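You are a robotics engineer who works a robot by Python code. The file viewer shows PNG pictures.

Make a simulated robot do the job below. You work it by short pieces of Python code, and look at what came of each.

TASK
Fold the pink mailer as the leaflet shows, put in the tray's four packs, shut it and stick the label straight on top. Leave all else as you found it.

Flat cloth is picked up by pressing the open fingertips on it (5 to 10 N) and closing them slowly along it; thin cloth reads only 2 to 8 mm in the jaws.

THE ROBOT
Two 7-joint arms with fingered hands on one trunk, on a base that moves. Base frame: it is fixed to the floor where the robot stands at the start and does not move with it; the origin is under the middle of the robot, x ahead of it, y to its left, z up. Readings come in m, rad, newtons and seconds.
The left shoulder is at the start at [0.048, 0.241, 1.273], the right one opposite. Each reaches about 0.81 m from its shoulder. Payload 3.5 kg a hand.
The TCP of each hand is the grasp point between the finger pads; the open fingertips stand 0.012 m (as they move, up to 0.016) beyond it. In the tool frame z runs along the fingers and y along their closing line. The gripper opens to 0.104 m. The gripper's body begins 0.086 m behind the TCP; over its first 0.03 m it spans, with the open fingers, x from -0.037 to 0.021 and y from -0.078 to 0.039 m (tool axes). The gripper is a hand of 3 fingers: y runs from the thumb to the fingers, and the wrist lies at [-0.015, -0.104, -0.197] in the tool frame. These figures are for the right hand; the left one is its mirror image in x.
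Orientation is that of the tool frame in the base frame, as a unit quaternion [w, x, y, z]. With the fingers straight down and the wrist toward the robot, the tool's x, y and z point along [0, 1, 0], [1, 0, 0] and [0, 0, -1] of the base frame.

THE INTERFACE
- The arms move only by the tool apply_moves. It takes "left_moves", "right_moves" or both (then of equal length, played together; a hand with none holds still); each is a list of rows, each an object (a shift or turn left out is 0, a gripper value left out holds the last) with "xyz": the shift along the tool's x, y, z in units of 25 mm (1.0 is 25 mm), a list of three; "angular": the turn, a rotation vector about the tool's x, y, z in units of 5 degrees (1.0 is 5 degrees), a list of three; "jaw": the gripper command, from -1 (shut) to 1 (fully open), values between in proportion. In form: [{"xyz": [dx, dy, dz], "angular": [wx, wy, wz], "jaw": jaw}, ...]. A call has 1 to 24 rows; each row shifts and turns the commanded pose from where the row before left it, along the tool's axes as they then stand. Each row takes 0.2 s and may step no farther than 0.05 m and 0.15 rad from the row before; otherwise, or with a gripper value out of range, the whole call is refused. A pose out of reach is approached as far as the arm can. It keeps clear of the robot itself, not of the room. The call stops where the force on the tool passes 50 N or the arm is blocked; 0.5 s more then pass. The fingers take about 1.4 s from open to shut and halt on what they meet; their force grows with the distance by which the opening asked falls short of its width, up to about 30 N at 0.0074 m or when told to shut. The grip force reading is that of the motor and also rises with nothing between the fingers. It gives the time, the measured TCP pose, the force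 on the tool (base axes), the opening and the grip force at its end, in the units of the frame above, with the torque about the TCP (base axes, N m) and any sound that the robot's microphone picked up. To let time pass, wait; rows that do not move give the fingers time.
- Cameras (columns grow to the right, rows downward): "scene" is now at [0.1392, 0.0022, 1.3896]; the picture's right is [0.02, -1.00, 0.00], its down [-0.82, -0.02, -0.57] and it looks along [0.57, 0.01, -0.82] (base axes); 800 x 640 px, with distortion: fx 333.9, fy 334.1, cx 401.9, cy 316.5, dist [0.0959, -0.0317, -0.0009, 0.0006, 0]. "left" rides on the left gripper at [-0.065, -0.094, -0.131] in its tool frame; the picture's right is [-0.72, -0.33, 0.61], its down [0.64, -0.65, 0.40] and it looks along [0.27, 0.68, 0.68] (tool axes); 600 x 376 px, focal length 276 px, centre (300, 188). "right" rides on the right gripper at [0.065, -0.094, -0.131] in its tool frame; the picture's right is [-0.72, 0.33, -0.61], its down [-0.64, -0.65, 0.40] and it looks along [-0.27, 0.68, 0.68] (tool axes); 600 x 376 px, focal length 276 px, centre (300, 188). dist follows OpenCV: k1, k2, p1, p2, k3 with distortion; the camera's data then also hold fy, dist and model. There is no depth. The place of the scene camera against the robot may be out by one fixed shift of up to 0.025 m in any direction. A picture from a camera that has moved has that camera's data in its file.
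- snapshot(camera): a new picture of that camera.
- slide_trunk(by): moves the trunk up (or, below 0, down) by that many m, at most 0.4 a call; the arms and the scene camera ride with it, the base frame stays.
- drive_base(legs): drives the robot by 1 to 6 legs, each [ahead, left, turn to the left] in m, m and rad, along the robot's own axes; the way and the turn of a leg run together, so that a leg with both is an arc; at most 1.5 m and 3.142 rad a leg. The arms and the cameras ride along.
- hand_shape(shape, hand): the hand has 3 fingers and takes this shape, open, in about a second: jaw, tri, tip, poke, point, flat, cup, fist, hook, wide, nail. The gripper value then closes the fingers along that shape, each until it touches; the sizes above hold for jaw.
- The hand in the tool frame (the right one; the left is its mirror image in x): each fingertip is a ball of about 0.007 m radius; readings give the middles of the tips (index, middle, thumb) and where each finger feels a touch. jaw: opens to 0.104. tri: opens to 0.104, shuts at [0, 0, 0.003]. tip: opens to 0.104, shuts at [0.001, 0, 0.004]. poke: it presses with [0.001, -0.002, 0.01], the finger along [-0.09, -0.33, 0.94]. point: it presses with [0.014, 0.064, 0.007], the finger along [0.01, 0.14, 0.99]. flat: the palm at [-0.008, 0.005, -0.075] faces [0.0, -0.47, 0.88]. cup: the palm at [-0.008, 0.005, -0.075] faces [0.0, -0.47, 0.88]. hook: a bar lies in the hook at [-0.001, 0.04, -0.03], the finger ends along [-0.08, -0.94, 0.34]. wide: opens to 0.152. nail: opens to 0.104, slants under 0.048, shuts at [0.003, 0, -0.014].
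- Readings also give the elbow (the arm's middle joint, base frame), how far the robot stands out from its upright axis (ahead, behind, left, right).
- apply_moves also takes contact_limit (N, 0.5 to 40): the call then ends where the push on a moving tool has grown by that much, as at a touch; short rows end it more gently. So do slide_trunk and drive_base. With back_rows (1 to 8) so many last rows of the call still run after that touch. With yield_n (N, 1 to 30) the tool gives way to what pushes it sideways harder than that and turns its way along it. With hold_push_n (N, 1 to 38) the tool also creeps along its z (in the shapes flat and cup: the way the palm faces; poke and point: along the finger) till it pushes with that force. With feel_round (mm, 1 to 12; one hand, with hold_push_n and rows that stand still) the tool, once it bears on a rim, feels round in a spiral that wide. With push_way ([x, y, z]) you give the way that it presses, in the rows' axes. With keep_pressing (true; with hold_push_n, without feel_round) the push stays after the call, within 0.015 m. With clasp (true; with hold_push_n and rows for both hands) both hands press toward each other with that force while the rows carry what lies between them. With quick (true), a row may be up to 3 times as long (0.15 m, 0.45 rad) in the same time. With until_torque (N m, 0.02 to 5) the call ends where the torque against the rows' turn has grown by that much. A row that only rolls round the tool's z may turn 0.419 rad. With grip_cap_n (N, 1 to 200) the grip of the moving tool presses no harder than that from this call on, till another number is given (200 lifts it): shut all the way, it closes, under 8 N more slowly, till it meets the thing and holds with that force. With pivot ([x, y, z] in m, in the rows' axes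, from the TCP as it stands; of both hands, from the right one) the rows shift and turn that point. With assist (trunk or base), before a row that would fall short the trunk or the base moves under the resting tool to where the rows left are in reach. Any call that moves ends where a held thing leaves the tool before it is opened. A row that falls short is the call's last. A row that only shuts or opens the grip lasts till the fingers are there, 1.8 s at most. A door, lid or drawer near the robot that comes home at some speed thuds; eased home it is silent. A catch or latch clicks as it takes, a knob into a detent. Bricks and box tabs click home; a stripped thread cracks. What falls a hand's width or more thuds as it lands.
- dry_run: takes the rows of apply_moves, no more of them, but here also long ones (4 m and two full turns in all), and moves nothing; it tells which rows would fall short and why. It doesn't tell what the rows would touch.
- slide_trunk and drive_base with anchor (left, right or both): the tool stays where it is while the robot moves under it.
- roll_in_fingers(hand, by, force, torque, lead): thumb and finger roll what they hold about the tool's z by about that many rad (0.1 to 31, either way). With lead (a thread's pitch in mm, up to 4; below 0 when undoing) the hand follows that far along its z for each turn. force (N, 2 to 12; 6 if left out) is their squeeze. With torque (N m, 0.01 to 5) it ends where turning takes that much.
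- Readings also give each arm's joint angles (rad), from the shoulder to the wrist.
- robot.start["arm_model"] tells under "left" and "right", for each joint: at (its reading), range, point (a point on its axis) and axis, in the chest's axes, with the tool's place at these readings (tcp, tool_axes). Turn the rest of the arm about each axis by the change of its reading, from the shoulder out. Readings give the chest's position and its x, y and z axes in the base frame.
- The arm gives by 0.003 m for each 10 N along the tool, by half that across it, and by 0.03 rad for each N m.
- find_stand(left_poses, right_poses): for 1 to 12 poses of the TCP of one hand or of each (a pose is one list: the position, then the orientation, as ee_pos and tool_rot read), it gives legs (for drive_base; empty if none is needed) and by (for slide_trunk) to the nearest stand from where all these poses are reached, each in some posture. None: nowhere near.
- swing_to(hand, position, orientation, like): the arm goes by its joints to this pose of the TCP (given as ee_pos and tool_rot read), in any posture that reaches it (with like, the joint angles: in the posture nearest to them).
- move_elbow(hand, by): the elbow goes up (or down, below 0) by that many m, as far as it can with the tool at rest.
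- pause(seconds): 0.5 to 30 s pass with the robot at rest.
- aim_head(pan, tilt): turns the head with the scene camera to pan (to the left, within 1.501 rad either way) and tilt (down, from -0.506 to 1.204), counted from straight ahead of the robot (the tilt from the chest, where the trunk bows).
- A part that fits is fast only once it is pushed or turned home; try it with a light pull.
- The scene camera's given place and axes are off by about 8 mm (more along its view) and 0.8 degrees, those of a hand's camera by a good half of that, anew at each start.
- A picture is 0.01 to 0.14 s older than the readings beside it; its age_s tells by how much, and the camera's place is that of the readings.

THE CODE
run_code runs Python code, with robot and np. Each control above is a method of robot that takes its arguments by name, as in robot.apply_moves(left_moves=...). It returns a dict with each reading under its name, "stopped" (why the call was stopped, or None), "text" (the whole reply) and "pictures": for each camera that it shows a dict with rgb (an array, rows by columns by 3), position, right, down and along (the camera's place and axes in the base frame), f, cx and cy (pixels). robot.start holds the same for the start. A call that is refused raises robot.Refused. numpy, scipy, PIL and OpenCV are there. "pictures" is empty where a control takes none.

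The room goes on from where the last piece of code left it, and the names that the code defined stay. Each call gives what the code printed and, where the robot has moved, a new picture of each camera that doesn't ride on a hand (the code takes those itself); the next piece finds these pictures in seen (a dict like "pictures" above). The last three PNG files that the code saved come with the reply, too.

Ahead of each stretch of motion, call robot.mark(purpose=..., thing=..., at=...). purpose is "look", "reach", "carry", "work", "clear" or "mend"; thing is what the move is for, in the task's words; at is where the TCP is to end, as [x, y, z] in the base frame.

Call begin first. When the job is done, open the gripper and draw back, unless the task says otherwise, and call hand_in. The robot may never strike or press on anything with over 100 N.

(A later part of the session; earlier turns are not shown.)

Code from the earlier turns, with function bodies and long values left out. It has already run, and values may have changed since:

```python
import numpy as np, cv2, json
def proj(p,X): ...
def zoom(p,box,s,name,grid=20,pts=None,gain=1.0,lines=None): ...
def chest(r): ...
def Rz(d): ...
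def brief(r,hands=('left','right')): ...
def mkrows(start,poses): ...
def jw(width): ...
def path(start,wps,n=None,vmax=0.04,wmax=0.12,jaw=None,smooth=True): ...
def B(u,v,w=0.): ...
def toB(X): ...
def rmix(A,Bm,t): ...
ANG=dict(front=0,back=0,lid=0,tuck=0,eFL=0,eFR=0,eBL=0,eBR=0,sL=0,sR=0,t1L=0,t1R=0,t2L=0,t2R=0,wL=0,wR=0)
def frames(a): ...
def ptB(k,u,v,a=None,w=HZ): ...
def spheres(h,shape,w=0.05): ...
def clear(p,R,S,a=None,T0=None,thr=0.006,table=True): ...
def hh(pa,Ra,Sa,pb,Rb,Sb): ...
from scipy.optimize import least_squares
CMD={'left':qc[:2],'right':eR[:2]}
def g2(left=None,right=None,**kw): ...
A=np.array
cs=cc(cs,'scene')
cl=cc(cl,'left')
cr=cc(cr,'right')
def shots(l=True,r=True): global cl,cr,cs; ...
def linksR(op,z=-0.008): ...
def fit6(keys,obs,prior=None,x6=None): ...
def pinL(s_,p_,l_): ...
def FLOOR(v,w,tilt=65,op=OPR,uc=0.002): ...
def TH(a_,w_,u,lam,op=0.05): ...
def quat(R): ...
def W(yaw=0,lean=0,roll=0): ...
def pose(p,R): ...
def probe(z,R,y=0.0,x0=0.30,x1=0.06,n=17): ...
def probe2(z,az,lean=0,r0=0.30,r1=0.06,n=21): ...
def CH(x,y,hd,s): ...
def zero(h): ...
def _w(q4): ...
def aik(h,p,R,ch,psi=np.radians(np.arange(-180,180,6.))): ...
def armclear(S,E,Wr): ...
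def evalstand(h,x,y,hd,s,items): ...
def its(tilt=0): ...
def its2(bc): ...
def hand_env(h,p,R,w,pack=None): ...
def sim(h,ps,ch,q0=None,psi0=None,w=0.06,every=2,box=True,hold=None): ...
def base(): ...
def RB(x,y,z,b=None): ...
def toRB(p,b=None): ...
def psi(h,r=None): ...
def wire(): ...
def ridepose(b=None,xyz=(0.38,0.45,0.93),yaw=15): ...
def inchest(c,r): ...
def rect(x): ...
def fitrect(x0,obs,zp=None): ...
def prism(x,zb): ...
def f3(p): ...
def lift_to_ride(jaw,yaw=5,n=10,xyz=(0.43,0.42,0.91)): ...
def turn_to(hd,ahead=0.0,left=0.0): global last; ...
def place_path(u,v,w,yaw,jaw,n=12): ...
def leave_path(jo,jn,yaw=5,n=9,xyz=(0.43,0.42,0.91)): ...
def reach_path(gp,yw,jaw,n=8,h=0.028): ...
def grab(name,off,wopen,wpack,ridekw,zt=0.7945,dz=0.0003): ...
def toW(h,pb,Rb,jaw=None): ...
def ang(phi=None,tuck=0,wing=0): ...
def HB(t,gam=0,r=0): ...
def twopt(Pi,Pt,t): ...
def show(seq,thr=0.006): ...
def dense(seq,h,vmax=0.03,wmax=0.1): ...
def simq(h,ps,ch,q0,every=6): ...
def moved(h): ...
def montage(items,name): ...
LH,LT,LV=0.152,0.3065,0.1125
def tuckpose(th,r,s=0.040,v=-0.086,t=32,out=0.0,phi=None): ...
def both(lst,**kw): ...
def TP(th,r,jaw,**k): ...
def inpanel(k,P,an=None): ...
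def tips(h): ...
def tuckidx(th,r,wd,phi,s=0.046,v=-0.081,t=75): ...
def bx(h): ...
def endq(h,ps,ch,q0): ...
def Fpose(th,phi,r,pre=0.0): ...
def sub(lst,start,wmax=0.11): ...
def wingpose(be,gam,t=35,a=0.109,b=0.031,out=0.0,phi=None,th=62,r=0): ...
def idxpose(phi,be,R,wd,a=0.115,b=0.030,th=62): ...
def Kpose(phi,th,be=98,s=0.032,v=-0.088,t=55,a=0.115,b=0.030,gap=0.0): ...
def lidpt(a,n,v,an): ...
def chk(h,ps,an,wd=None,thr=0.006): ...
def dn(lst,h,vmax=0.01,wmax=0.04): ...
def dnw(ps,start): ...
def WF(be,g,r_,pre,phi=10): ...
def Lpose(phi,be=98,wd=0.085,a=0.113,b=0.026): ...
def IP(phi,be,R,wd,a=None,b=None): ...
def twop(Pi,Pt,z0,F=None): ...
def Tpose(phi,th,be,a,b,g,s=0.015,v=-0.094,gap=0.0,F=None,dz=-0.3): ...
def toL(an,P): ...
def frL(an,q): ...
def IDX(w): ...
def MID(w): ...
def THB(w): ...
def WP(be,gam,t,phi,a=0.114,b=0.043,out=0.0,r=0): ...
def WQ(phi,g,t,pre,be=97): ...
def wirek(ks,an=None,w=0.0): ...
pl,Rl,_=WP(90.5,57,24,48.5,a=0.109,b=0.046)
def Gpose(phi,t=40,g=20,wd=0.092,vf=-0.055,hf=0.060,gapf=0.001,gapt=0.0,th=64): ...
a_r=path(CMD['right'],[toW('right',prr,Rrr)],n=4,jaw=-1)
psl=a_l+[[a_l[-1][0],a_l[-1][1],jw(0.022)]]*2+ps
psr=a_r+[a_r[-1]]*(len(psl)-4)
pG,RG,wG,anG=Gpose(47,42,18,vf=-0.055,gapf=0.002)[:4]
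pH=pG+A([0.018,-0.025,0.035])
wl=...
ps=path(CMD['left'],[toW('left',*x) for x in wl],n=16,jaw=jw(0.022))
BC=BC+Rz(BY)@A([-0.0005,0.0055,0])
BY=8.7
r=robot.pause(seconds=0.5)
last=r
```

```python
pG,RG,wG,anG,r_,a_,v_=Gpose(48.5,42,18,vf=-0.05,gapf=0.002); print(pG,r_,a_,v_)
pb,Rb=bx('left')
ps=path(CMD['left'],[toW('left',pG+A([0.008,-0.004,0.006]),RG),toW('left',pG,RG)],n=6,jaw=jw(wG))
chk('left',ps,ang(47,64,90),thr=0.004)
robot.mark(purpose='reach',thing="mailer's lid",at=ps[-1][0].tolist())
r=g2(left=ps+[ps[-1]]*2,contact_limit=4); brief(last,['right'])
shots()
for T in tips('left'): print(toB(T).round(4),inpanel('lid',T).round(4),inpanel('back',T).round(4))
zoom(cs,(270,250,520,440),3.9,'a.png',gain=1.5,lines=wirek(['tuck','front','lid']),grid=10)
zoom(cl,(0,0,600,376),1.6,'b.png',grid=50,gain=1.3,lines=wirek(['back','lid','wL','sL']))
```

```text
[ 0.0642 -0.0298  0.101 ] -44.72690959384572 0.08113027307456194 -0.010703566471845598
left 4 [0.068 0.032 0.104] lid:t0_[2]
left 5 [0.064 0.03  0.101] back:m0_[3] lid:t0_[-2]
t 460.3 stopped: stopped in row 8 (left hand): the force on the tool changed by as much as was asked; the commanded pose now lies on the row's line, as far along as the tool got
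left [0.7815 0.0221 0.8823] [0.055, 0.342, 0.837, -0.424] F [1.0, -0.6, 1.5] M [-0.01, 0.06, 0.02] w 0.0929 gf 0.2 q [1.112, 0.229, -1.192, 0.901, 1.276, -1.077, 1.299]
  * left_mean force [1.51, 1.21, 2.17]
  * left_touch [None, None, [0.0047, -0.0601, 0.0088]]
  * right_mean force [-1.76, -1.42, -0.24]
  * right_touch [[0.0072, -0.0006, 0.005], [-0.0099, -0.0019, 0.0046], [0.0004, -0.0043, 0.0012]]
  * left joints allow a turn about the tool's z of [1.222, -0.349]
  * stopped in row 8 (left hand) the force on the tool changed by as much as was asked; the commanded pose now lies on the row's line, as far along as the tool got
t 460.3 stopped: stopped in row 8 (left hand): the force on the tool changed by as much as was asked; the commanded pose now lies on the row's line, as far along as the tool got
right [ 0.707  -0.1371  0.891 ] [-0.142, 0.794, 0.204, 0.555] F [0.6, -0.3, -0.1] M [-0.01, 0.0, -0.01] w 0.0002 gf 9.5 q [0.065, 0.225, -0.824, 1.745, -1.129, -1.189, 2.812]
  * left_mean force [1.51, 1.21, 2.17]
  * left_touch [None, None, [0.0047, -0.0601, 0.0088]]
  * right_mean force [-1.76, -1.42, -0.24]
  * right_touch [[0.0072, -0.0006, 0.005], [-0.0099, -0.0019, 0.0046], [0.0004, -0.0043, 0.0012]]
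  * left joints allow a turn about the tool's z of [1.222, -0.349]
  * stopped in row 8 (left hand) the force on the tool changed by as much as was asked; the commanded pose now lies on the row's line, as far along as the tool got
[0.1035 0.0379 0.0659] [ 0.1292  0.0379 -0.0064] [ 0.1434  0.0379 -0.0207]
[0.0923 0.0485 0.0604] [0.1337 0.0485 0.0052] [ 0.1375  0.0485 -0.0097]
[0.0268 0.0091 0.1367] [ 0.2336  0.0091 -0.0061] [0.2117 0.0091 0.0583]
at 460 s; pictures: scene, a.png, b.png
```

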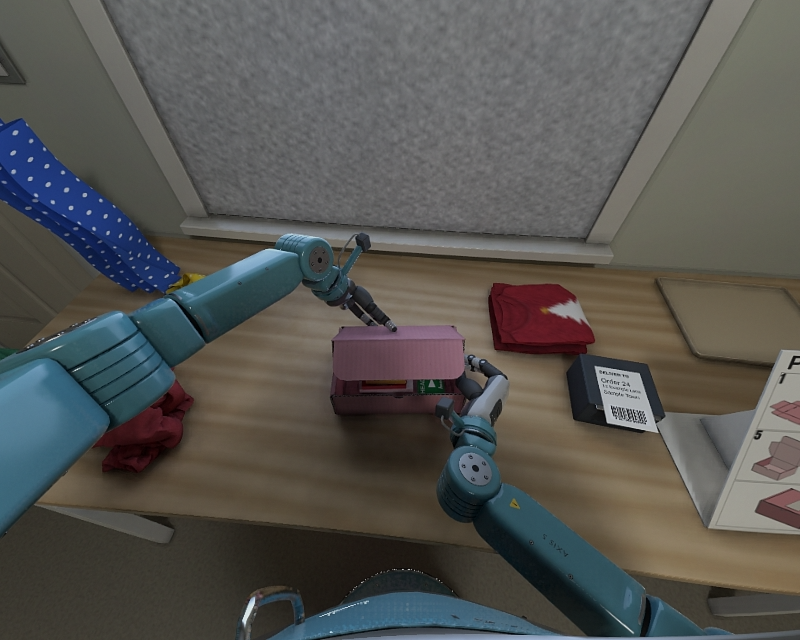

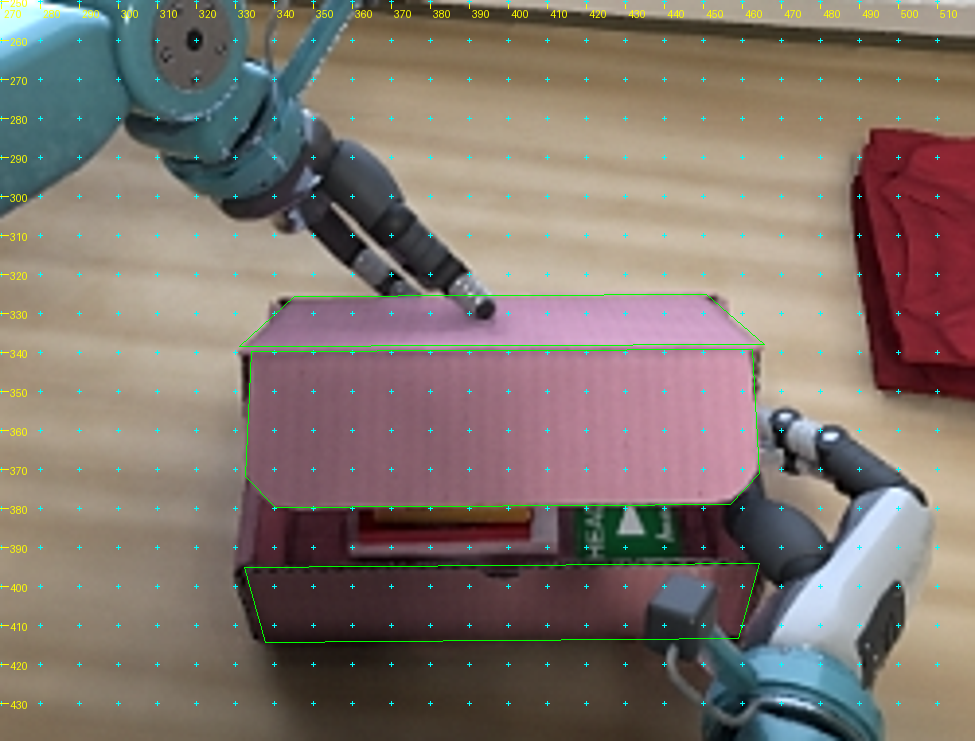

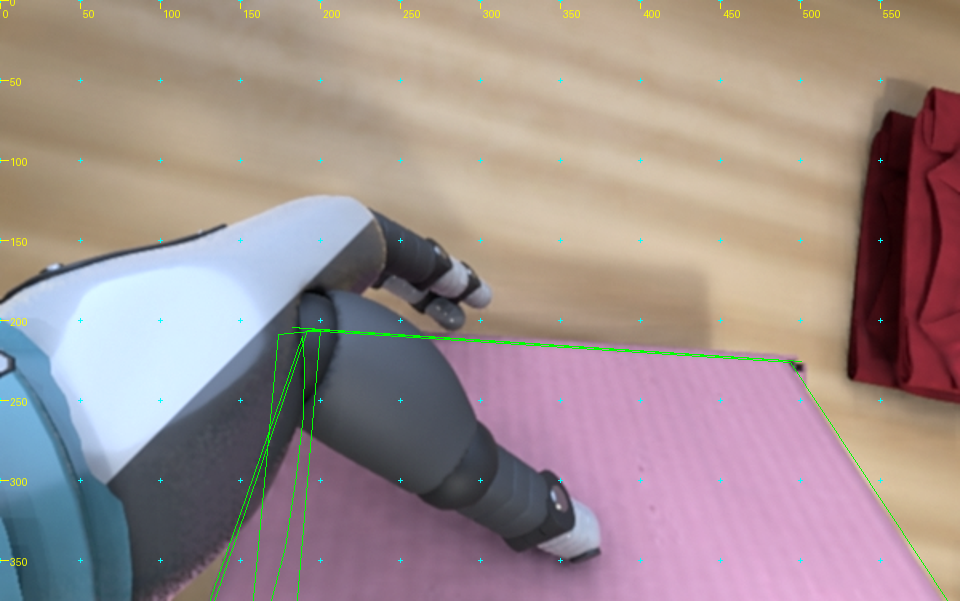

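```python
def Ppose(phi,th,s,g=52,t=38,wd=0.012,v=-0.005,gap=0.0):
    an=ang(phi,th,90); R=HB(t,g); M=frames(an)['tuck']; n=M[:3,2]
    p=ptB('tuck',LT+s,v,an,-0.0062-gap)-R@MID(wd)
    lead=max(0,n@(R@(IDX(wd)-MID(wd)))); return p-n*lead,R,an
GL=lambda f,t=42,g=18:Gpose(f,t,g,vf=-0.05,gapf=0.002)[:2]
steps=[(57,64,0.046,0.012),(57,64,0.046,0),(57,80,0.046,0),(57,96,0.046,0),(57,111,0.046,0),(62,111,0.044,0),(66,109,0.041,0),(70,106,0.036,0)]
for f,th,s_,gp in steps:
    p,R,an=Ppose(f,th,s_,gap=gp); x=toW('right',p,R); y=toW('left',*GL(f))
    tip=ptB('tuck',0.373,0,an,0.0)
    print(f,th,p.round(3),'tip',tip[[0,2]].round(4),clear(x[0],x[1],spheres('right','jaw',0.012),an,thr=0.01),'|',hh(x[0],x[1],spheres('right','jaw',0.012),y[0],y[1],spheres('left','jaw',0.092)))
print('front inner top',ptB('front',-0.1525,0,None,0.003).round(4))
pb,Rb=bx('right'); pHv,RH,_=Ppose(57,64,0.046,gap=0.014)
wr=[(pb+A([-0.030,-0.004,0.0]),HB(21,66),0),(pb+A([-0.046,-0.045,0.008]),HB(25,58),0),(A([-0.09,-0.165,0.15]),HB(32,54),0),(A([-0.105,-0.115,0.172]),HB(36,52),0),(pHv+A([0,-0.03,0.008]),RH,0),(pHv,RH,0)]
psr=[[CMD['right'][0],CMD['right'][1],jw(0.022)]]*2+path(CMD['right'],[toW('right',*x) for x in wr],n=16,jaw=jw(0.022))
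for i in range(10,18): psr[i][2]=jw(0.012)
fs=[48.5]*8+list(np.linspace(48.5,57,7)[1:])+[57]*4
psl=[[CMD['left'][0],CMD['left'][1],None]]*8+[toW('left',*GL(f)) for f in fs[8:]]
for i,(x,f) in enumerate(zip(psr,fs)):
    c=clear(x[0],x[1],spheres('right','jaw',(x[2]+1)/2*0.104),ang(f-0.8,64,90),thr=0.008)
    if c: print(i,toB(x[0]).round(3),c)
full=psr+[toW('right',*Ppose(f,th,s_)[:2]) for f,th,s_,gp in steps[1:]]
simq('right',dnw(full,CMD['right']),chest(last),last['right_joint angles'],8)
r=g2(left=psl,right=psr+full[-6:],dry=True)
```

```text
57 64 [-0.103  0.007  0.164] tip [-0.1065  0.1269]  | i0-t0 102
57 64 [-0.097  0.007  0.154] tip [-0.1065  0.1269] tuck:m0_[-0] | i0-t0 93
57 80 [-0.09   0.007  0.142] tip [-0.0953  0.1121] tuck:m0_[-1] | i0-t0 84
57 96 [-0.082  0.007  0.134] tip [-0.0805  0.1011] tuck:i0_[-1] | i0-t0 75
57 111 [-0.076  0.007  0.128] tip [-0.0643  0.0948] tuck:i0_[-1] | i0-t0 68
62 111 [-0.08   0.007  0.117] tip [-0.0654  0.082 ] tuck:i0_[-0] | i0-t0 67
66 109 [-0.083  0.007  0.11 ] tip [-0.0678  0.072 ] lid:i5+[9] tuck:i0_[-0] | i0-t0 68
70 106 [-0.087  0.007  0.104] tip [-0.0707  0.0619] lid:i4+[7] tuck:i0_[-0] | i0-t0 68
front inner top [-0.0751  0.      0.0757]
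0 [-0.032 -0.119  0.113] wR:t0+[5]
1 [-0.032 -0.119  0.113] wR:t0+[5]
2 [-0.042 -0.121  0.113] wR:t0+[4]
3 [-0.062 -0.124  0.113] wR:t0+[8]
0 [-0.03 -0.12  0.11] d0.41 psi18 [ 0.07  0.23 -0.83  1.76 -1.12 -1.2   2.81] j0.01 el [ 0.34 -0.37  0.97] arm251 
8 [-0.07 -0.14  0.12] d0.37 psi24 [-0.04  0.41 -0.82  1.96 -1.04 -1.12  2.74] j0.05 el [ 0.32 -0.43  0.99] arm248 
16 [-0.09 -0.16  0.15] d0.30 psi39 [-0.03  0.64 -0.8   2.27 -0.69 -1.2   2.44] j0.05 el [ 0.33 -0.49  1.02] arm230 
24 [-0.1  -0.11  0.17] d0.29 psi27 [ 0.05  0.47 -0.92  2.32 -0.69 -1.4   2.24] j0.03 el [ 0.34 -0.44  0.99] arm228 
32 [-0.1  -0.05  0.17] d0.31 psi15 [ 0.07  0.26 -0.96  2.21 -0.78 -1.44  2.13] j0.03 el [ 0.34 -0.38  0.97] arm251 
40 [-0.1   0.    0.17] d0.35 psi12 [ 0.13  0.11 -1.05  2.06 -0.85 -1.49  2.16] j0.02 el [ 0.35 -0.33  0.97] arm267 
48 [-0.08  0.01  0.13] d0.39 psi12 [ 0.14  0.09 -0.99  1.88 -0.84 -1.34  2.24] j0.03 el [ 0.35 -0.32  0.97] arm270 
52 [-0.09  0.01  0.1 ] d0.40 psi12 [ 0.12  0.11 -1.02  1.83 -0.87 -1.31  2.32] j0.02 el [ 0.34 -0.33  0.97] arm270 
min clearance 0.117
right hand would fall short: row 16, 17, 18 (row 16: the arm would meet the robot's body; short by 0.006 m and 0.0 rad; another posture of the arm reaches the last pose; with assist the robot looks for a place from which the rows are in reach)
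left fingertips at the last pose, as now bent (base frame): [[0.816, 0.04, 0.848], [0.804, 0.049, 0.84], [0.736, -0.001, 0.909]]
right fingertips at the last pose, as now bent (base frame): [[0.642, -0.018, 0.886], [0.634, -0.025, 0.873], [0.631, -0.013, 0.881]]
at 460 s; pictures: scene
```

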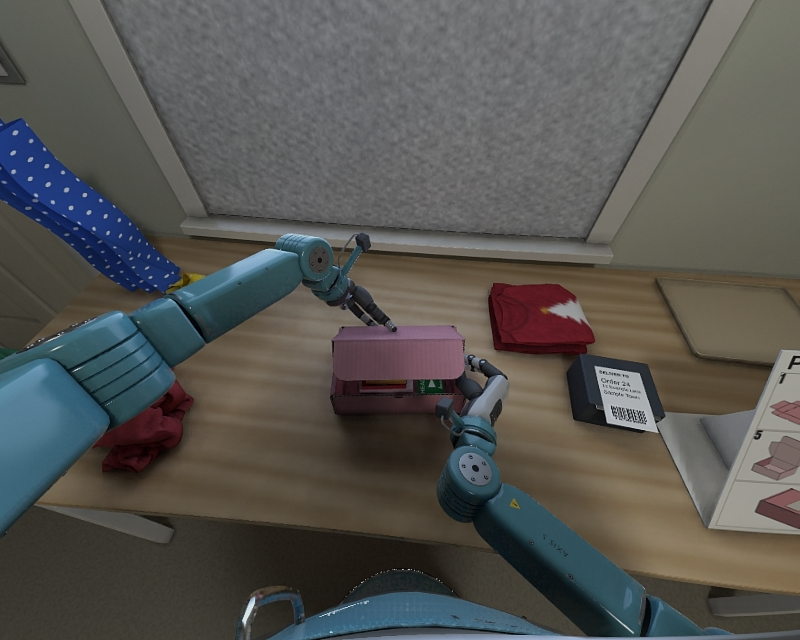

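```python
def build(g,t,v):
    pb,Rb=bx('right'); pHv,RH,_=Ppose(57,64,0.046,g=g,t=t,v=v,gap=0.014)
    wr=[(pb+A([-0.030,-0.004,0.0]),HB(21,66),0),(pb+A([-0.046,-0.045,0.008]),HB(25,57),0),(A([-0.088,-0.162,0.15]),HB(31,g+4),0),(A([-0.100,-0.115,0.172]),HB(t-1,g),0),(pHv+A([0,-0.03,0.008]),RH,0),(pHv,RH,0)]
    psr=[[CMD['right'][0],CMD['right'][1],jw(0.022)]]*2+path(CMD['right'],[toW('right',*x) for x in wr],n=15,jaw=jw(0.022))
    for i in range(10,17): psr[i][2]=jw(0.010)
    push=[Ppose(f,th,s_,g=g,t=t,v=v,wd=0.010) for f,th,s_,gp in steps[1:]]
    return psr,push
for g,t,v in[(46,36,-0.025),(44,34,-0.03),(42,34,-0.02)]:
    psr,push=build(g,t,v); pw=[toW('right',*x[:2]) for x in push]
    print(g,t,v,[clear(w[0],w[1],spheres('right','jaw',0.010),x[2],thr=0.01) for w,x in zip(pw,push)][-4:])
    r=robot.dry_run(right_moves=mkrows(CMD['right'],psr+pw)); print(r['text'].split('\n')[0])
```

```text
46 36 -0.025 ['lid:i6+[10] tuck:i0_[-1]', 'lid:i6+[7] tuck:i0_[-1]', 'lid:i6+[5] tuck:i3_[-1]', 'lid:i5+[3] tuck:i3_[-1]']
every row is in reach
44 34 -0.03 ['lid:i6+[9] tuck:i0_[-1]', 'lid:i6+[6] tuck:i3_[-1]', 'lid:i6+[4] tuck:i3_[-1]', 'lid:i5+[3] tuck:i3_[-2]']
every row is in reach
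42 34 -0.02 ['lid:i6+[7] tuck:i3_[-1]', 'lid:i6+[5] tuck:i3_[-2]', 'lid:i6+[3] tuck:i3_[-2]', 'lid:i6+[1] tuck:i3_[-2]']
every row is in reach
at 460 s; pictures: scene
```

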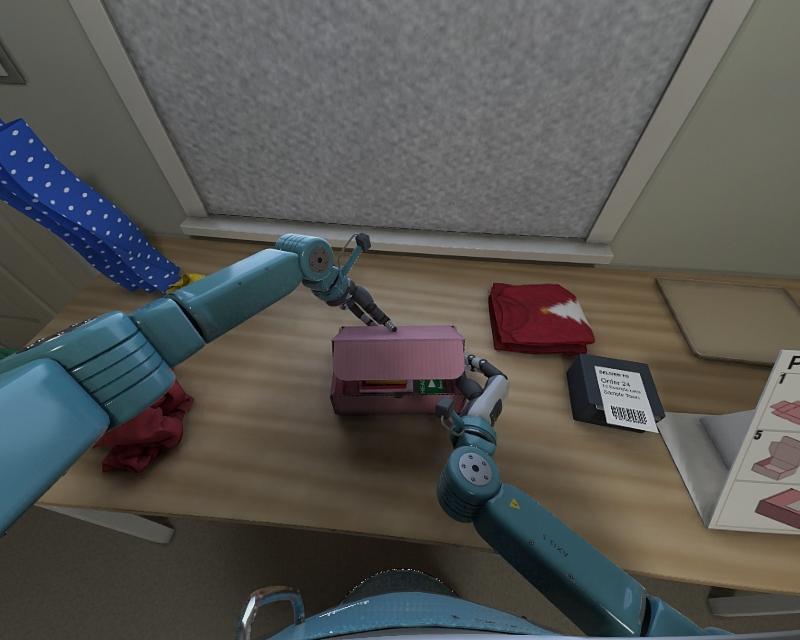

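```python
psr,push=build(46,36,-0.025)
fs=[48.5]*8+list(np.linspace(48.5,57.5,7)[1:])+[57.5]*3
psl=[[CMD['left'][0],CMD['left'][1],None]]*8+[toW('left',*GL(f)) for f in fs[8:]]
robot.mark(purpose='reach',thing="mailer's tuck flap",at=psr[-1][0].tolist())
r=g2(left=psl,right=psr)
shots(); ANG.update(lid=58.5)
for T in tips('left'): print(toB(T).round(4),inpanel('lid',T).round(4),inpanel('back',T).round(4))
zoom(cs,(270,270,520,450),3.9,'a.png',gain=1.5,lines=wirek(['tuck','front','lid']),grid=10)
zoom(cl,(0,0,600,376),1.6,'b.png',grid=50,gain=1.3,lines=wirek(['back','lid']))
zoom(cr,(0,0,600,376),1.6,'c.png',grid=50,gain=1.3,lines=wirek(['tuck','front','lid']))
```

```text
t 465.3 stopped: None
left [0.7749 0.0239 0.8797] [0.104, 0.366, 0.836, -0.395] F [-0.5, -0.1, 2.1] M [-0.08, 0.21, -0.01] w 0.0927 gf 0.0 q [1.056, 0.33, -1.218, 1.122, 1.143, -0.976, 1.426]
right [ 0.6175 -0.0424  0.9455] [-0.2, 0.8, 0.394, 0.406] F [-0.4, 0.1, 0.7] M [0.0, 0.01, -0.01] w 0.009 gf 0.0 q [0.127, 0.239, -1.042, 2.131, -0.763, -1.377, 2.176]
  * left_touch [None, None, [0.0056, -0.0597, 0.0084]]
  * left joints allow a turn about the tool's z of [0.698, -0.698]
  * right joints allow a turn about the tool's z of [0.349, -6.283]
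[0.1014 0.0408 0.0683] [ 0.1312  0.0408 -0.0034] [ 0.1457  0.0408 -0.0185]
[0.0909 0.0513 0.0614] [0.1362 0.0513 0.0081] [ 0.1385  0.0513 -0.0083]
[0.018  0.0127 0.1288] [ 0.2341  0.0127 -0.008 ] [0.2034 0.0127 0.0668]
at 465 s; pictures: scene, a.png, b.png, c.png
```

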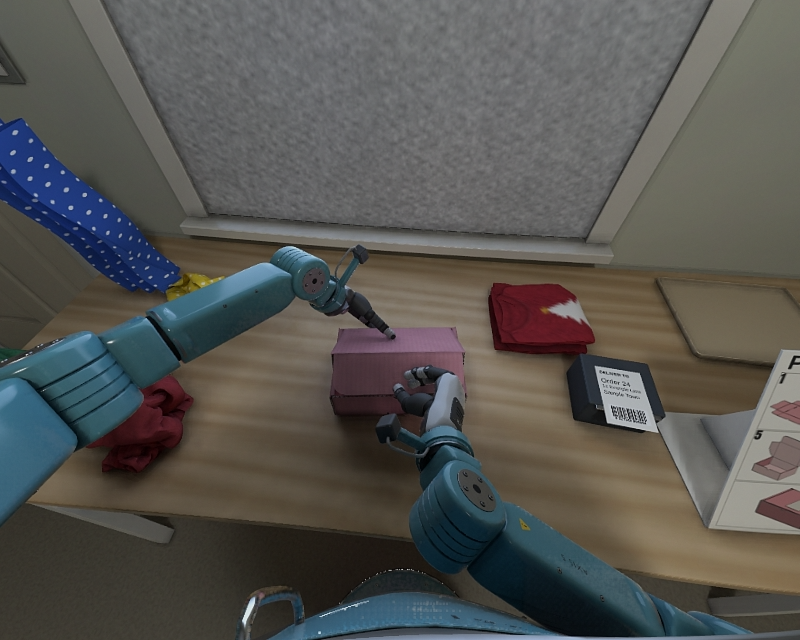

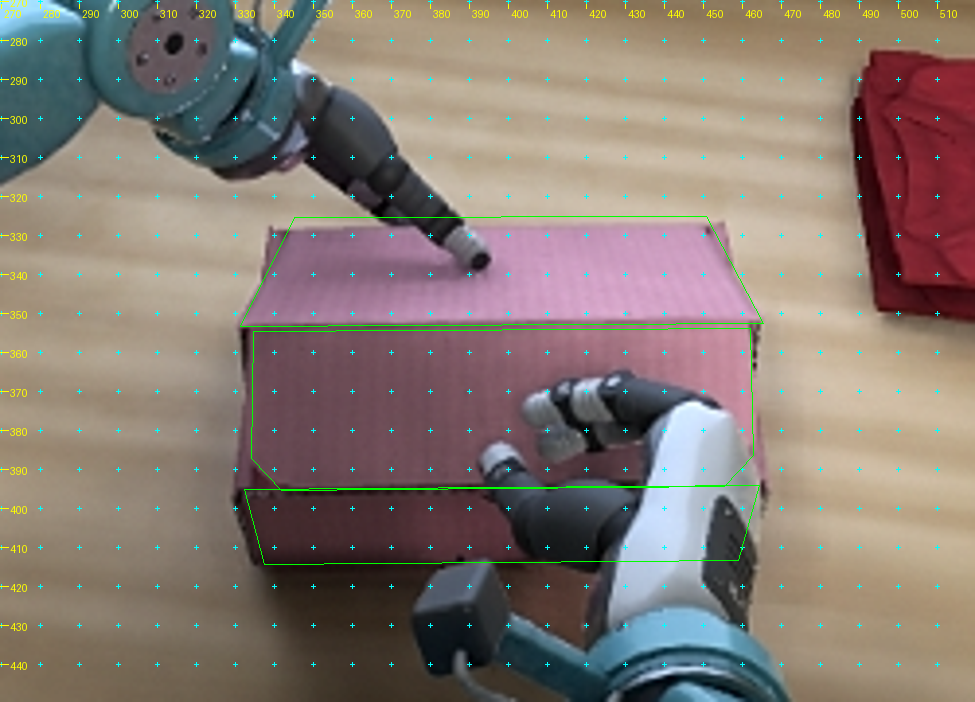

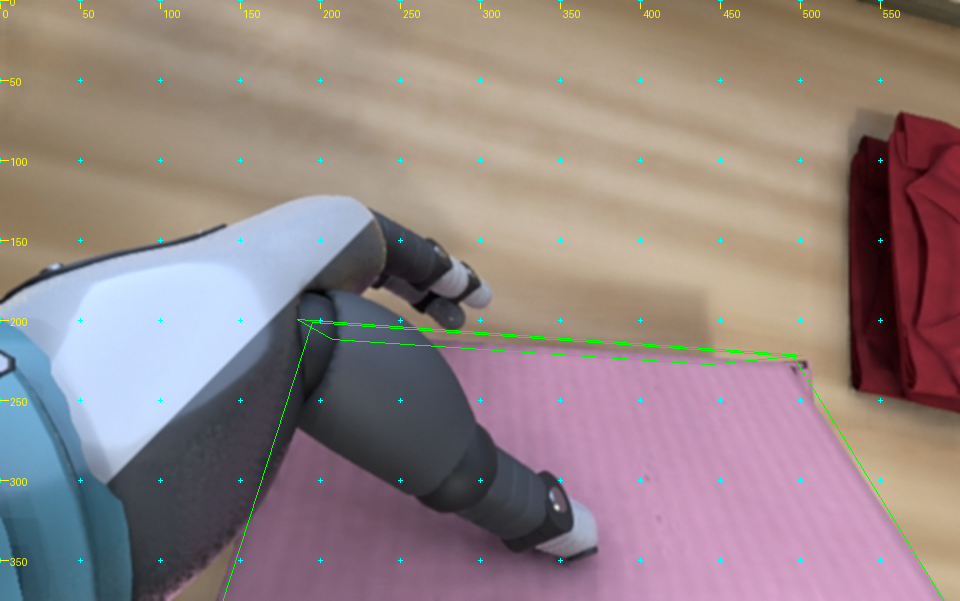

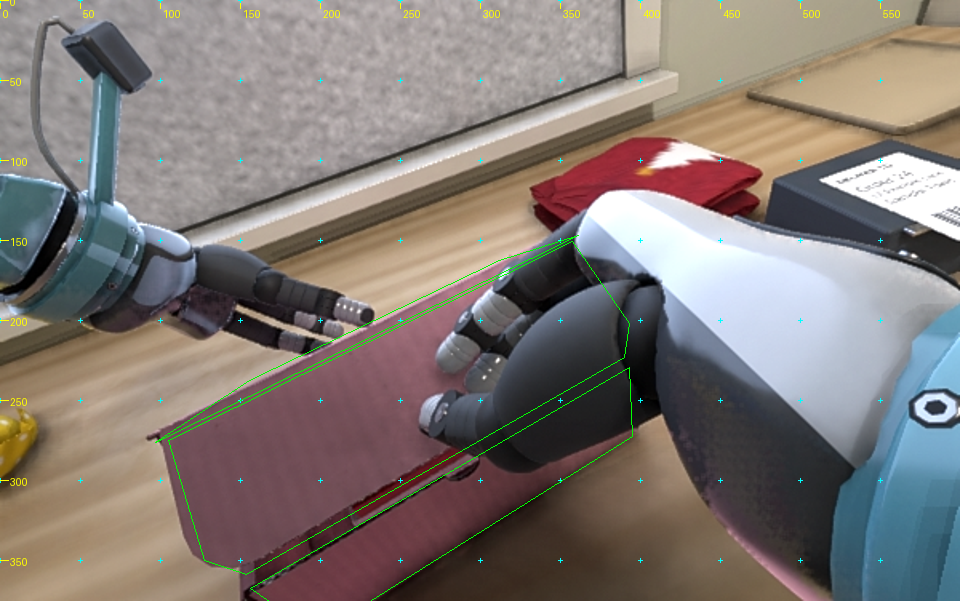

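```python
push=[Ppose(57,th,0.046,g=g,t=36,v=-0.025,wd=0.010) for th,g in[(64,46),(72,47),(82,48),(92,49),(102,50),(110,51),(114,52)]]
pw=[toW('right',x[0],x[1],jw(0.010)) for x in push]
robot.mark(purpose='work',thing="mailer's tuck flap",at=pw[-1][0].tolist())
r=g2(right=pw+[pw[-1]]*2); brief(last,['left'])
shots(); ANG.update(lid=58.5,tuck=110)
zoom(cs,(270,270,520,450),3.9,'a.png',gain=1.5,lines=wirek(['tuck','front','lid']),grid=10)
zoom(cl,(0,0,600,376),1.6,'b.png',grid=50,gain=1.3,lines=wirek(['back','lid']))
zoom(cr,(50,100,450,376),2.4,'c.png',grid=20,gain=1.6,lines=wirek(['tuck','front']))
```

```text
t 467.5 stopped: None
right [ 0.6491 -0.0408  0.9066] [-0.179, 0.817, 0.356, 0.417] F [-2.5, 0.2, 1.2] M [0.01, 0.0, -0.03] w 0.0103 gf 0.0 q [0.155, 0.182, -1.011, 1.922, -0.817, -1.323, 2.311]
  * left_mean force [1.38, 0.6, 0.94]
  * left_touch [None, [0.0138, 0.0492, 0.0059], [0.0055, -0.0583, 0.0093]]
  * right_mean force [-2.67, -0.65, 1.41]
  * right_touch [[0.01, 0.011, 0.0115], [-0.0077, 0.019, 0.0092], None]
  * right joints allow a turn about the tool's z of [0.524, -6.283]
t 467.5 stopped: None
left [0.775  0.0244 0.8793] [0.105, 0.368, 0.836, -0.394] F [1.2, 0.2, 0.5] M [0.07, 0.04, 0.01] w 0.0943 gf 3.0 q [1.054, 0.33, -1.22, 1.122, 1.138, -0.97, 1.428]
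  * left_mean force [1.38, 0.6, 0.94]
  * left_touch [None, [0.0138, 0.0492, 0.0059], [0.0055, -0.0583, 0.0093]]
  * right_mean force [-2.67, -0.65, 1.41]
  * right_touch [[0.01, 0.011, 0.0115], [-0.0077, 0.019, 0.0092], None]
  * right joints allow a turn about the tool's z of [0.524, -6.283]
at 468 s; pictures: scene, a.png, b.png, c.png
```

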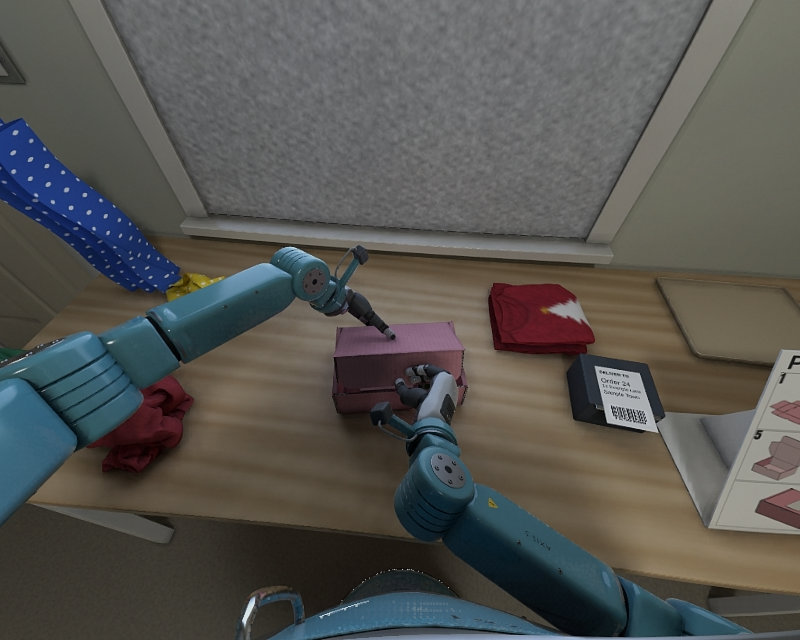

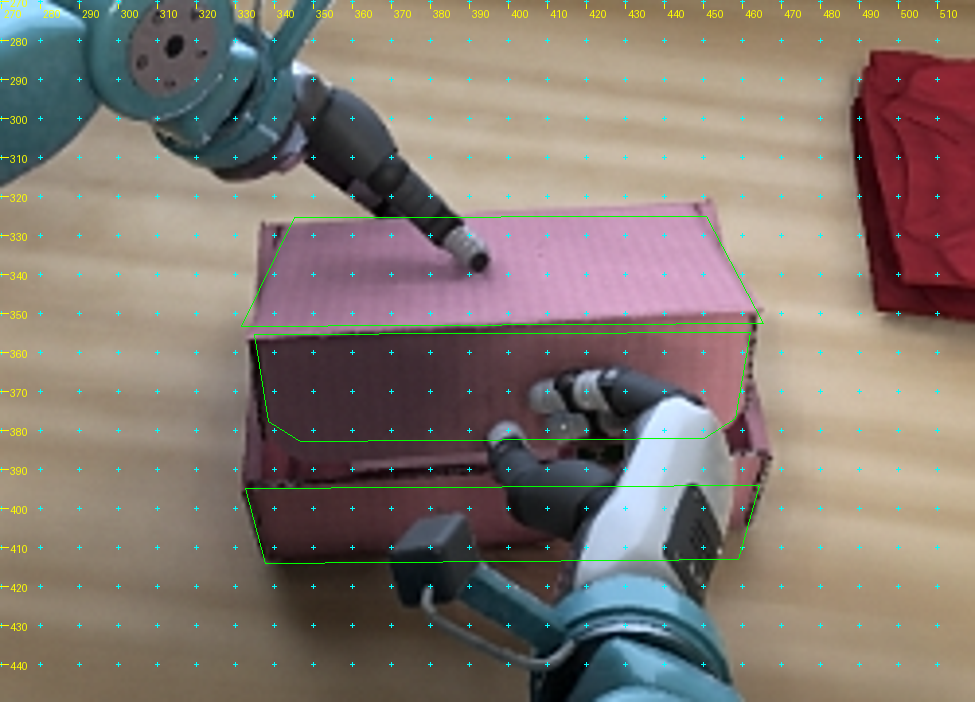

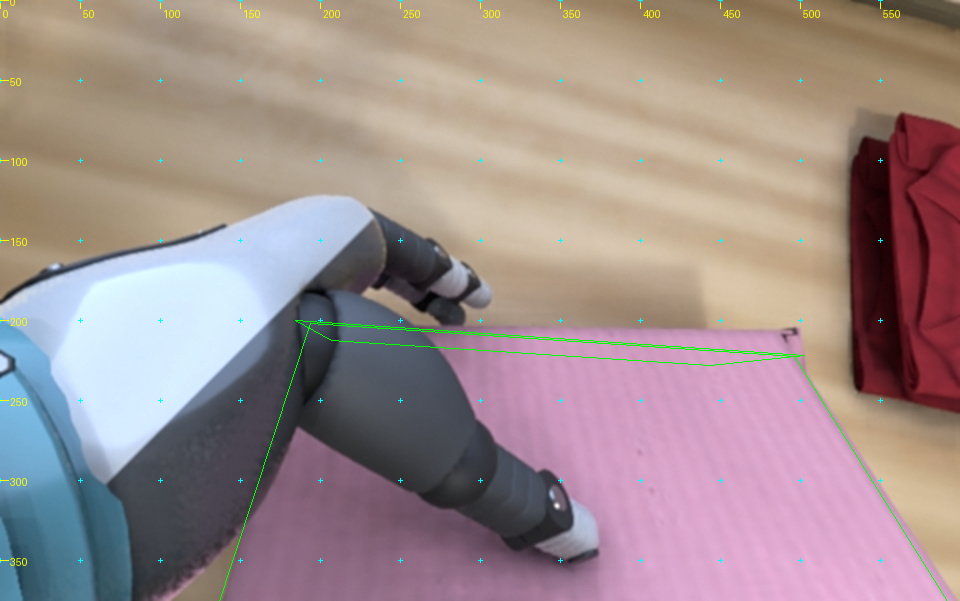

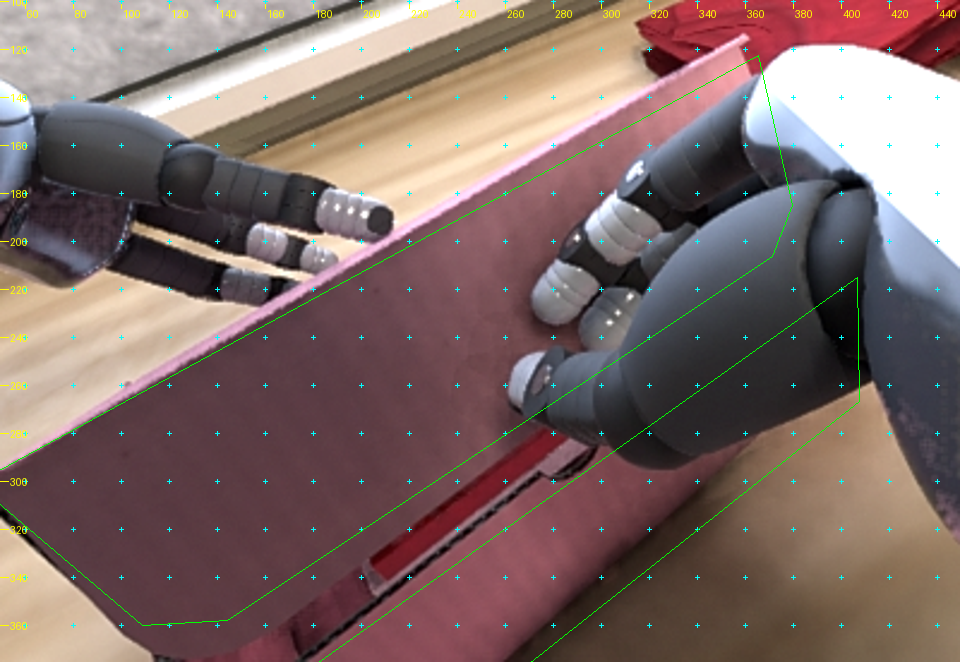

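```python
zoom(cs,(325,315,475,420),6.6,'a.png',gain=2.2,grid=10)
zoom(cr,(40,220,320,376),3.5,'c.png',grid=20,gain=2.2)
def fitE(keys,obs,edges,prior=None):
    """obs: points as in fit2; edges: (cam,k,(u0,v0),(u1,v1),w,[(px,py),...])"""
    global BC,BY
    def f(x):
        global BC,BY
        a=dict(ANG); a.update(dict(zip(keys,x))); BC=np.array([x[-3],x[-2],0.78]); BY=x[-1]; out=[]
        for o in obs:
            cam,k,u,v,px,py=o[:6]; w=o[6] if len(o)>6 else 0.0015
            out+=list(np.array(proj(cam,B(*ptB(k,u,v,a,w)))).ravel()[:2]-[px,py])
        for cam,k,e0,e1,w,pts in edges:
            q=proj(cam,np.array([B(*ptB(k,*e0,a,w)),B(*ptB(k,*e1,a,w))])); d=q[1]-q[0]; nrm=A([-d[1],d[0]])/np.linalg.norm(d)
            out+=[(A(p)-q[0])@nrm for p in pts]
        for k,(m,s) in (prior or {}).items(): out.append((a[k]-m)/s)
        return np.array(out)
    s=least_squares(f,[ANG[k] for k in keys]+[BC[0],BC[1],BY],x_scale=[10]*len(keys)+[0.01,0.01,1]); res=f(s.x)
    ANG.update({k:float(v) for k,v in zip(keys,s.x)}); print({k:round(ANG[k],1) for k in keys},BC.round(4),round(BY,2),res.round(1))
```

```text
at 468 s; pictures: a.png, c.png
```

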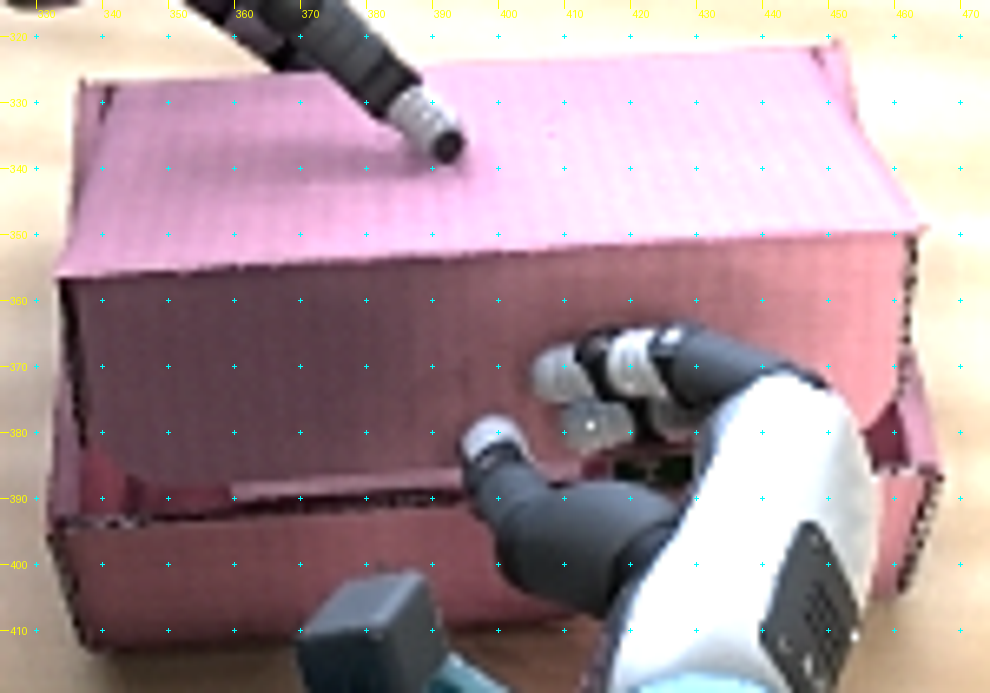

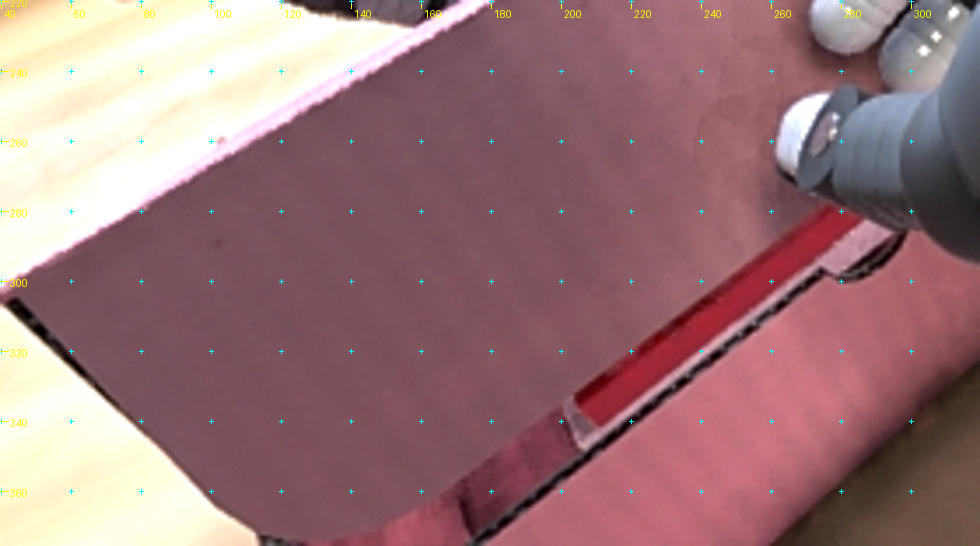

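```python
ANG['back']=90.0; ANG['lid']=58
obs=[(cs,'front',-0.1525,0.1193,334,393.8),(cs,'front',-0.1525,-0.1193,464.5,385.5),(cs,'front',-0.0787,0.1193,338.5,413,0.0),(cs,'front',-0.0787,-0.1193,460,404.5,0.0),
(cs,'lid',0.3065,0.1125,333,356.5),(cs,'lid',0.3065,-0.1125,464.5,349.3),(cs,'lid',0.152,0.1125,342,327,0.0),(cs,'lid',0.152,-0.1125,447.5,322,0.0),(cr,'lid',0.3065,-0.1125,360,115)]
edges=[(cs,'tuck',(0.373,0.09),(0.373,-0.09),0.0,[(360,387.5),(390,385.8),(412,384.2)]),(cr,'tuck',(0.373,0.09),(0.373,0.0),0.0,[(165,362),(204,334),(276,279)]),(cr,'front',(-0.1525,0.09),(-0.1525,0.0),0.0015,[(175,374.5),(230,331),(274,297)]),(cr,'lid',(0.3065,0.11),(0.3065,0.0),0.0015,[(40,302),(140,243)])]
fitE(['lid','tuck','back'],obs,edges,prior={'back':(90,1.5)})
print('tip',ptB('tuck',0.373,0,None,0.0).round(4),'front inner top',ptB('front',-0.1525,0,None,0.003).round(4),'phi',ANG['lid']+ANG['back']-90)
for T in tips('right'): print(toB(T).round(4),inpanel('tuck',T).round(4)-A([LT,0,0]))
for T in tips('left'): print(toB(T).round(4),inpanel('lid',T).round(4),inpanel('back',T).round(4))
zoom(cr,(40,100,400,376),2.7,'c.png',grid=20,gain=1.8,lines=wirek(['tuck','front']))
```

```text
{'lid': 55.9, 'tuck': 97.8, 'back': 91.1} [ 0.7288 -0.0128  0.78  ] 12.22 [ 0.2 -0.1 -0.2  0.   0.8  0.7 -0.7  1.2 -0.8 -0.6  0.4 -0.9 -0.2 -0.5 -0.6 -0.9  0.4 -0.2 -0.7 -0.5 -0.8 -0.2  0.9  0.3  0.4 -0.2  0.  -0.1 -0.6
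  0.7]
tip [-0.0825  0.      0.1001] front inner top [-0.0751  0.      0.0757] phi 56.99937723935801
[-0.0724 -0.0161  0.1298] [ 0.0354 -0.0161 -0.0036]
[-0.0787 -0.0232  0.1162] [ 0.0504 -0.0232 -0.0035]
[-0.0893  0.0009  0.1245] [ 0.0474  0.0009 -0.0166]
[0.096  0.0336 0.0681] [ 0.1324  0.0336 -0.0022] [ 0.1444  0.0336 -0.0166]
[0.0877 0.0452 0.0608] [0.1353 0.0452 0.0085] [ 0.1373  0.0452 -0.0082]
[0.0103 0.0101 0.1289] [ 0.2374  0.0101 -0.0065] [0.2069 0.0101 0.068 ]
at 468 s; pictures: c.png
```

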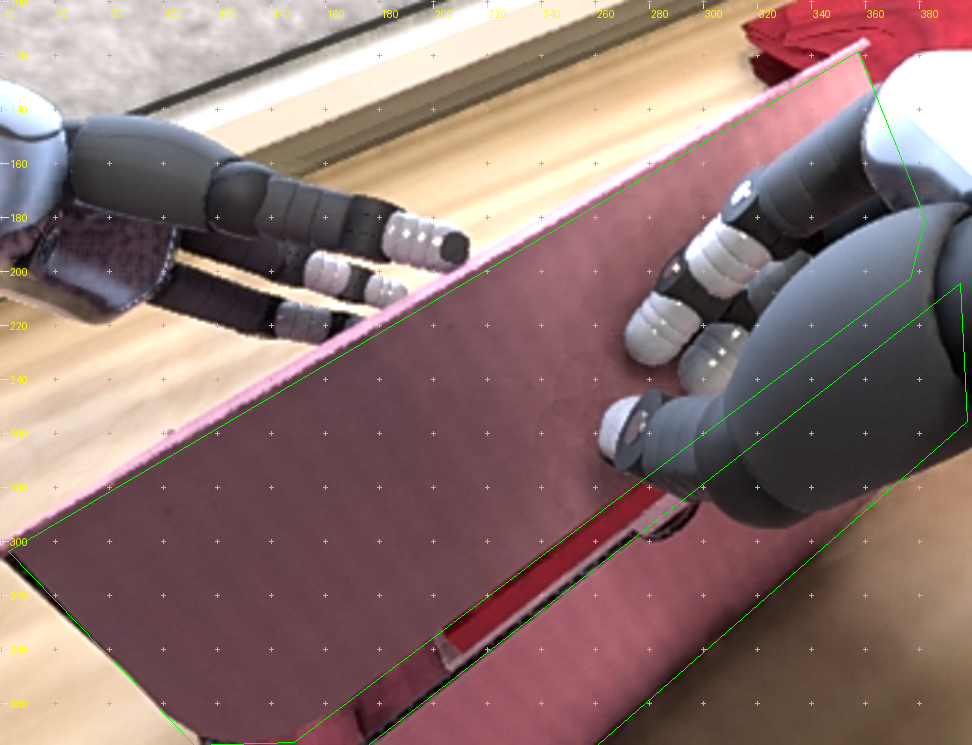

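```python
pr0,Rr0=bx('right'); pl0,Rl0=bx('left')
p1,R1,an=Ppose(57,113,0.048,g=52,t=36,v=-0.002,wd=0.010); print(pr0.round(4),p1.round(4))
ks=[0.15,0.4,0.65,0.88,1,1,1]
psr=[toW('right',pr0+(p1-pr0)*A([k**2,k,k**2]),rmix(Rr0,R1,k),jw(0.010)) for k in ks]
psl=[toW('left',pl0+A([0,0.027*k,0]),Rl0,None) for k in ks]
r=g2(left=psl,right=psr,dry=True)
if 'every row' in r['text']:
    robot.mark(purpose='work',thing="mailer's tuck flap",at=psr[-1][0].tolist())
    r=g2(left=psl,right=psr)
    shots(); ANG.update(tuck=110)
    zoom(cs,(325,315,475,420),6.6,'a.png',gain=2.0,grid=10,lines=wirek(['tuck','front']))
    zoom(cr,(40,100,400,376),2.7,'c.png',grid=20,gain=1.8,lines=wirek(['tuck','front']))
```

```text
[-0.0823 -0.0111  0.1274] [-0.0782  0.0087  0.1258]
every row is in reach
left fingertips at the last pose, as now bent (base frame): [[0.822, 0.014, 0.848], [0.81, 0.023, 0.84], [0.742, -0.028, 0.908]]
right fingertips at the last pose, as now bent (base frame): [[0.662, -0.021, 0.907], [0.658, -0.03, 0.893], [0.642, -0.009, 0.902]]
t 469.5 stopped: None
left [ 0.7821 -0.0019  0.8783] [0.105, 0.368, 0.836, -0.394] F [3.4, 1.7, 1.3] M [0.0, 0.06, 0.01] w 0.0886 gf 0.6 q [1.063, 0.253, -1.223, 1.061, 1.112, -0.967, 1.447]
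right [ 0.6497 -0.0193  0.9049] [-0.191, 0.809, 0.377, 0.409] F [-3.8, -2.0, 2.1] M [0.0, 0.01, -0.03] w 0.0095 gf 0.2 q [0.182, 0.148, -1.021, 1.878, -0.791, -1.288, 2.283]
  * left_mean force [2.74, 1.86, 1.63]
  * left_touch [None, [0.0142, 0.0488, 0.0048], [0.0038, -0.056, 0.0105]]
  * right_mean force [-3.47, -2.36, 1.37]
  * right_touch [[0.0098, 0.0119, 0.0125], None, None]
  * left joints allow a turn about the tool's z of [0.698, -0.698]
  * right joints allow a turn about the tool's z of [0.524, -3.84]
at 469 s; pictures: scene, a.png, c.png
```

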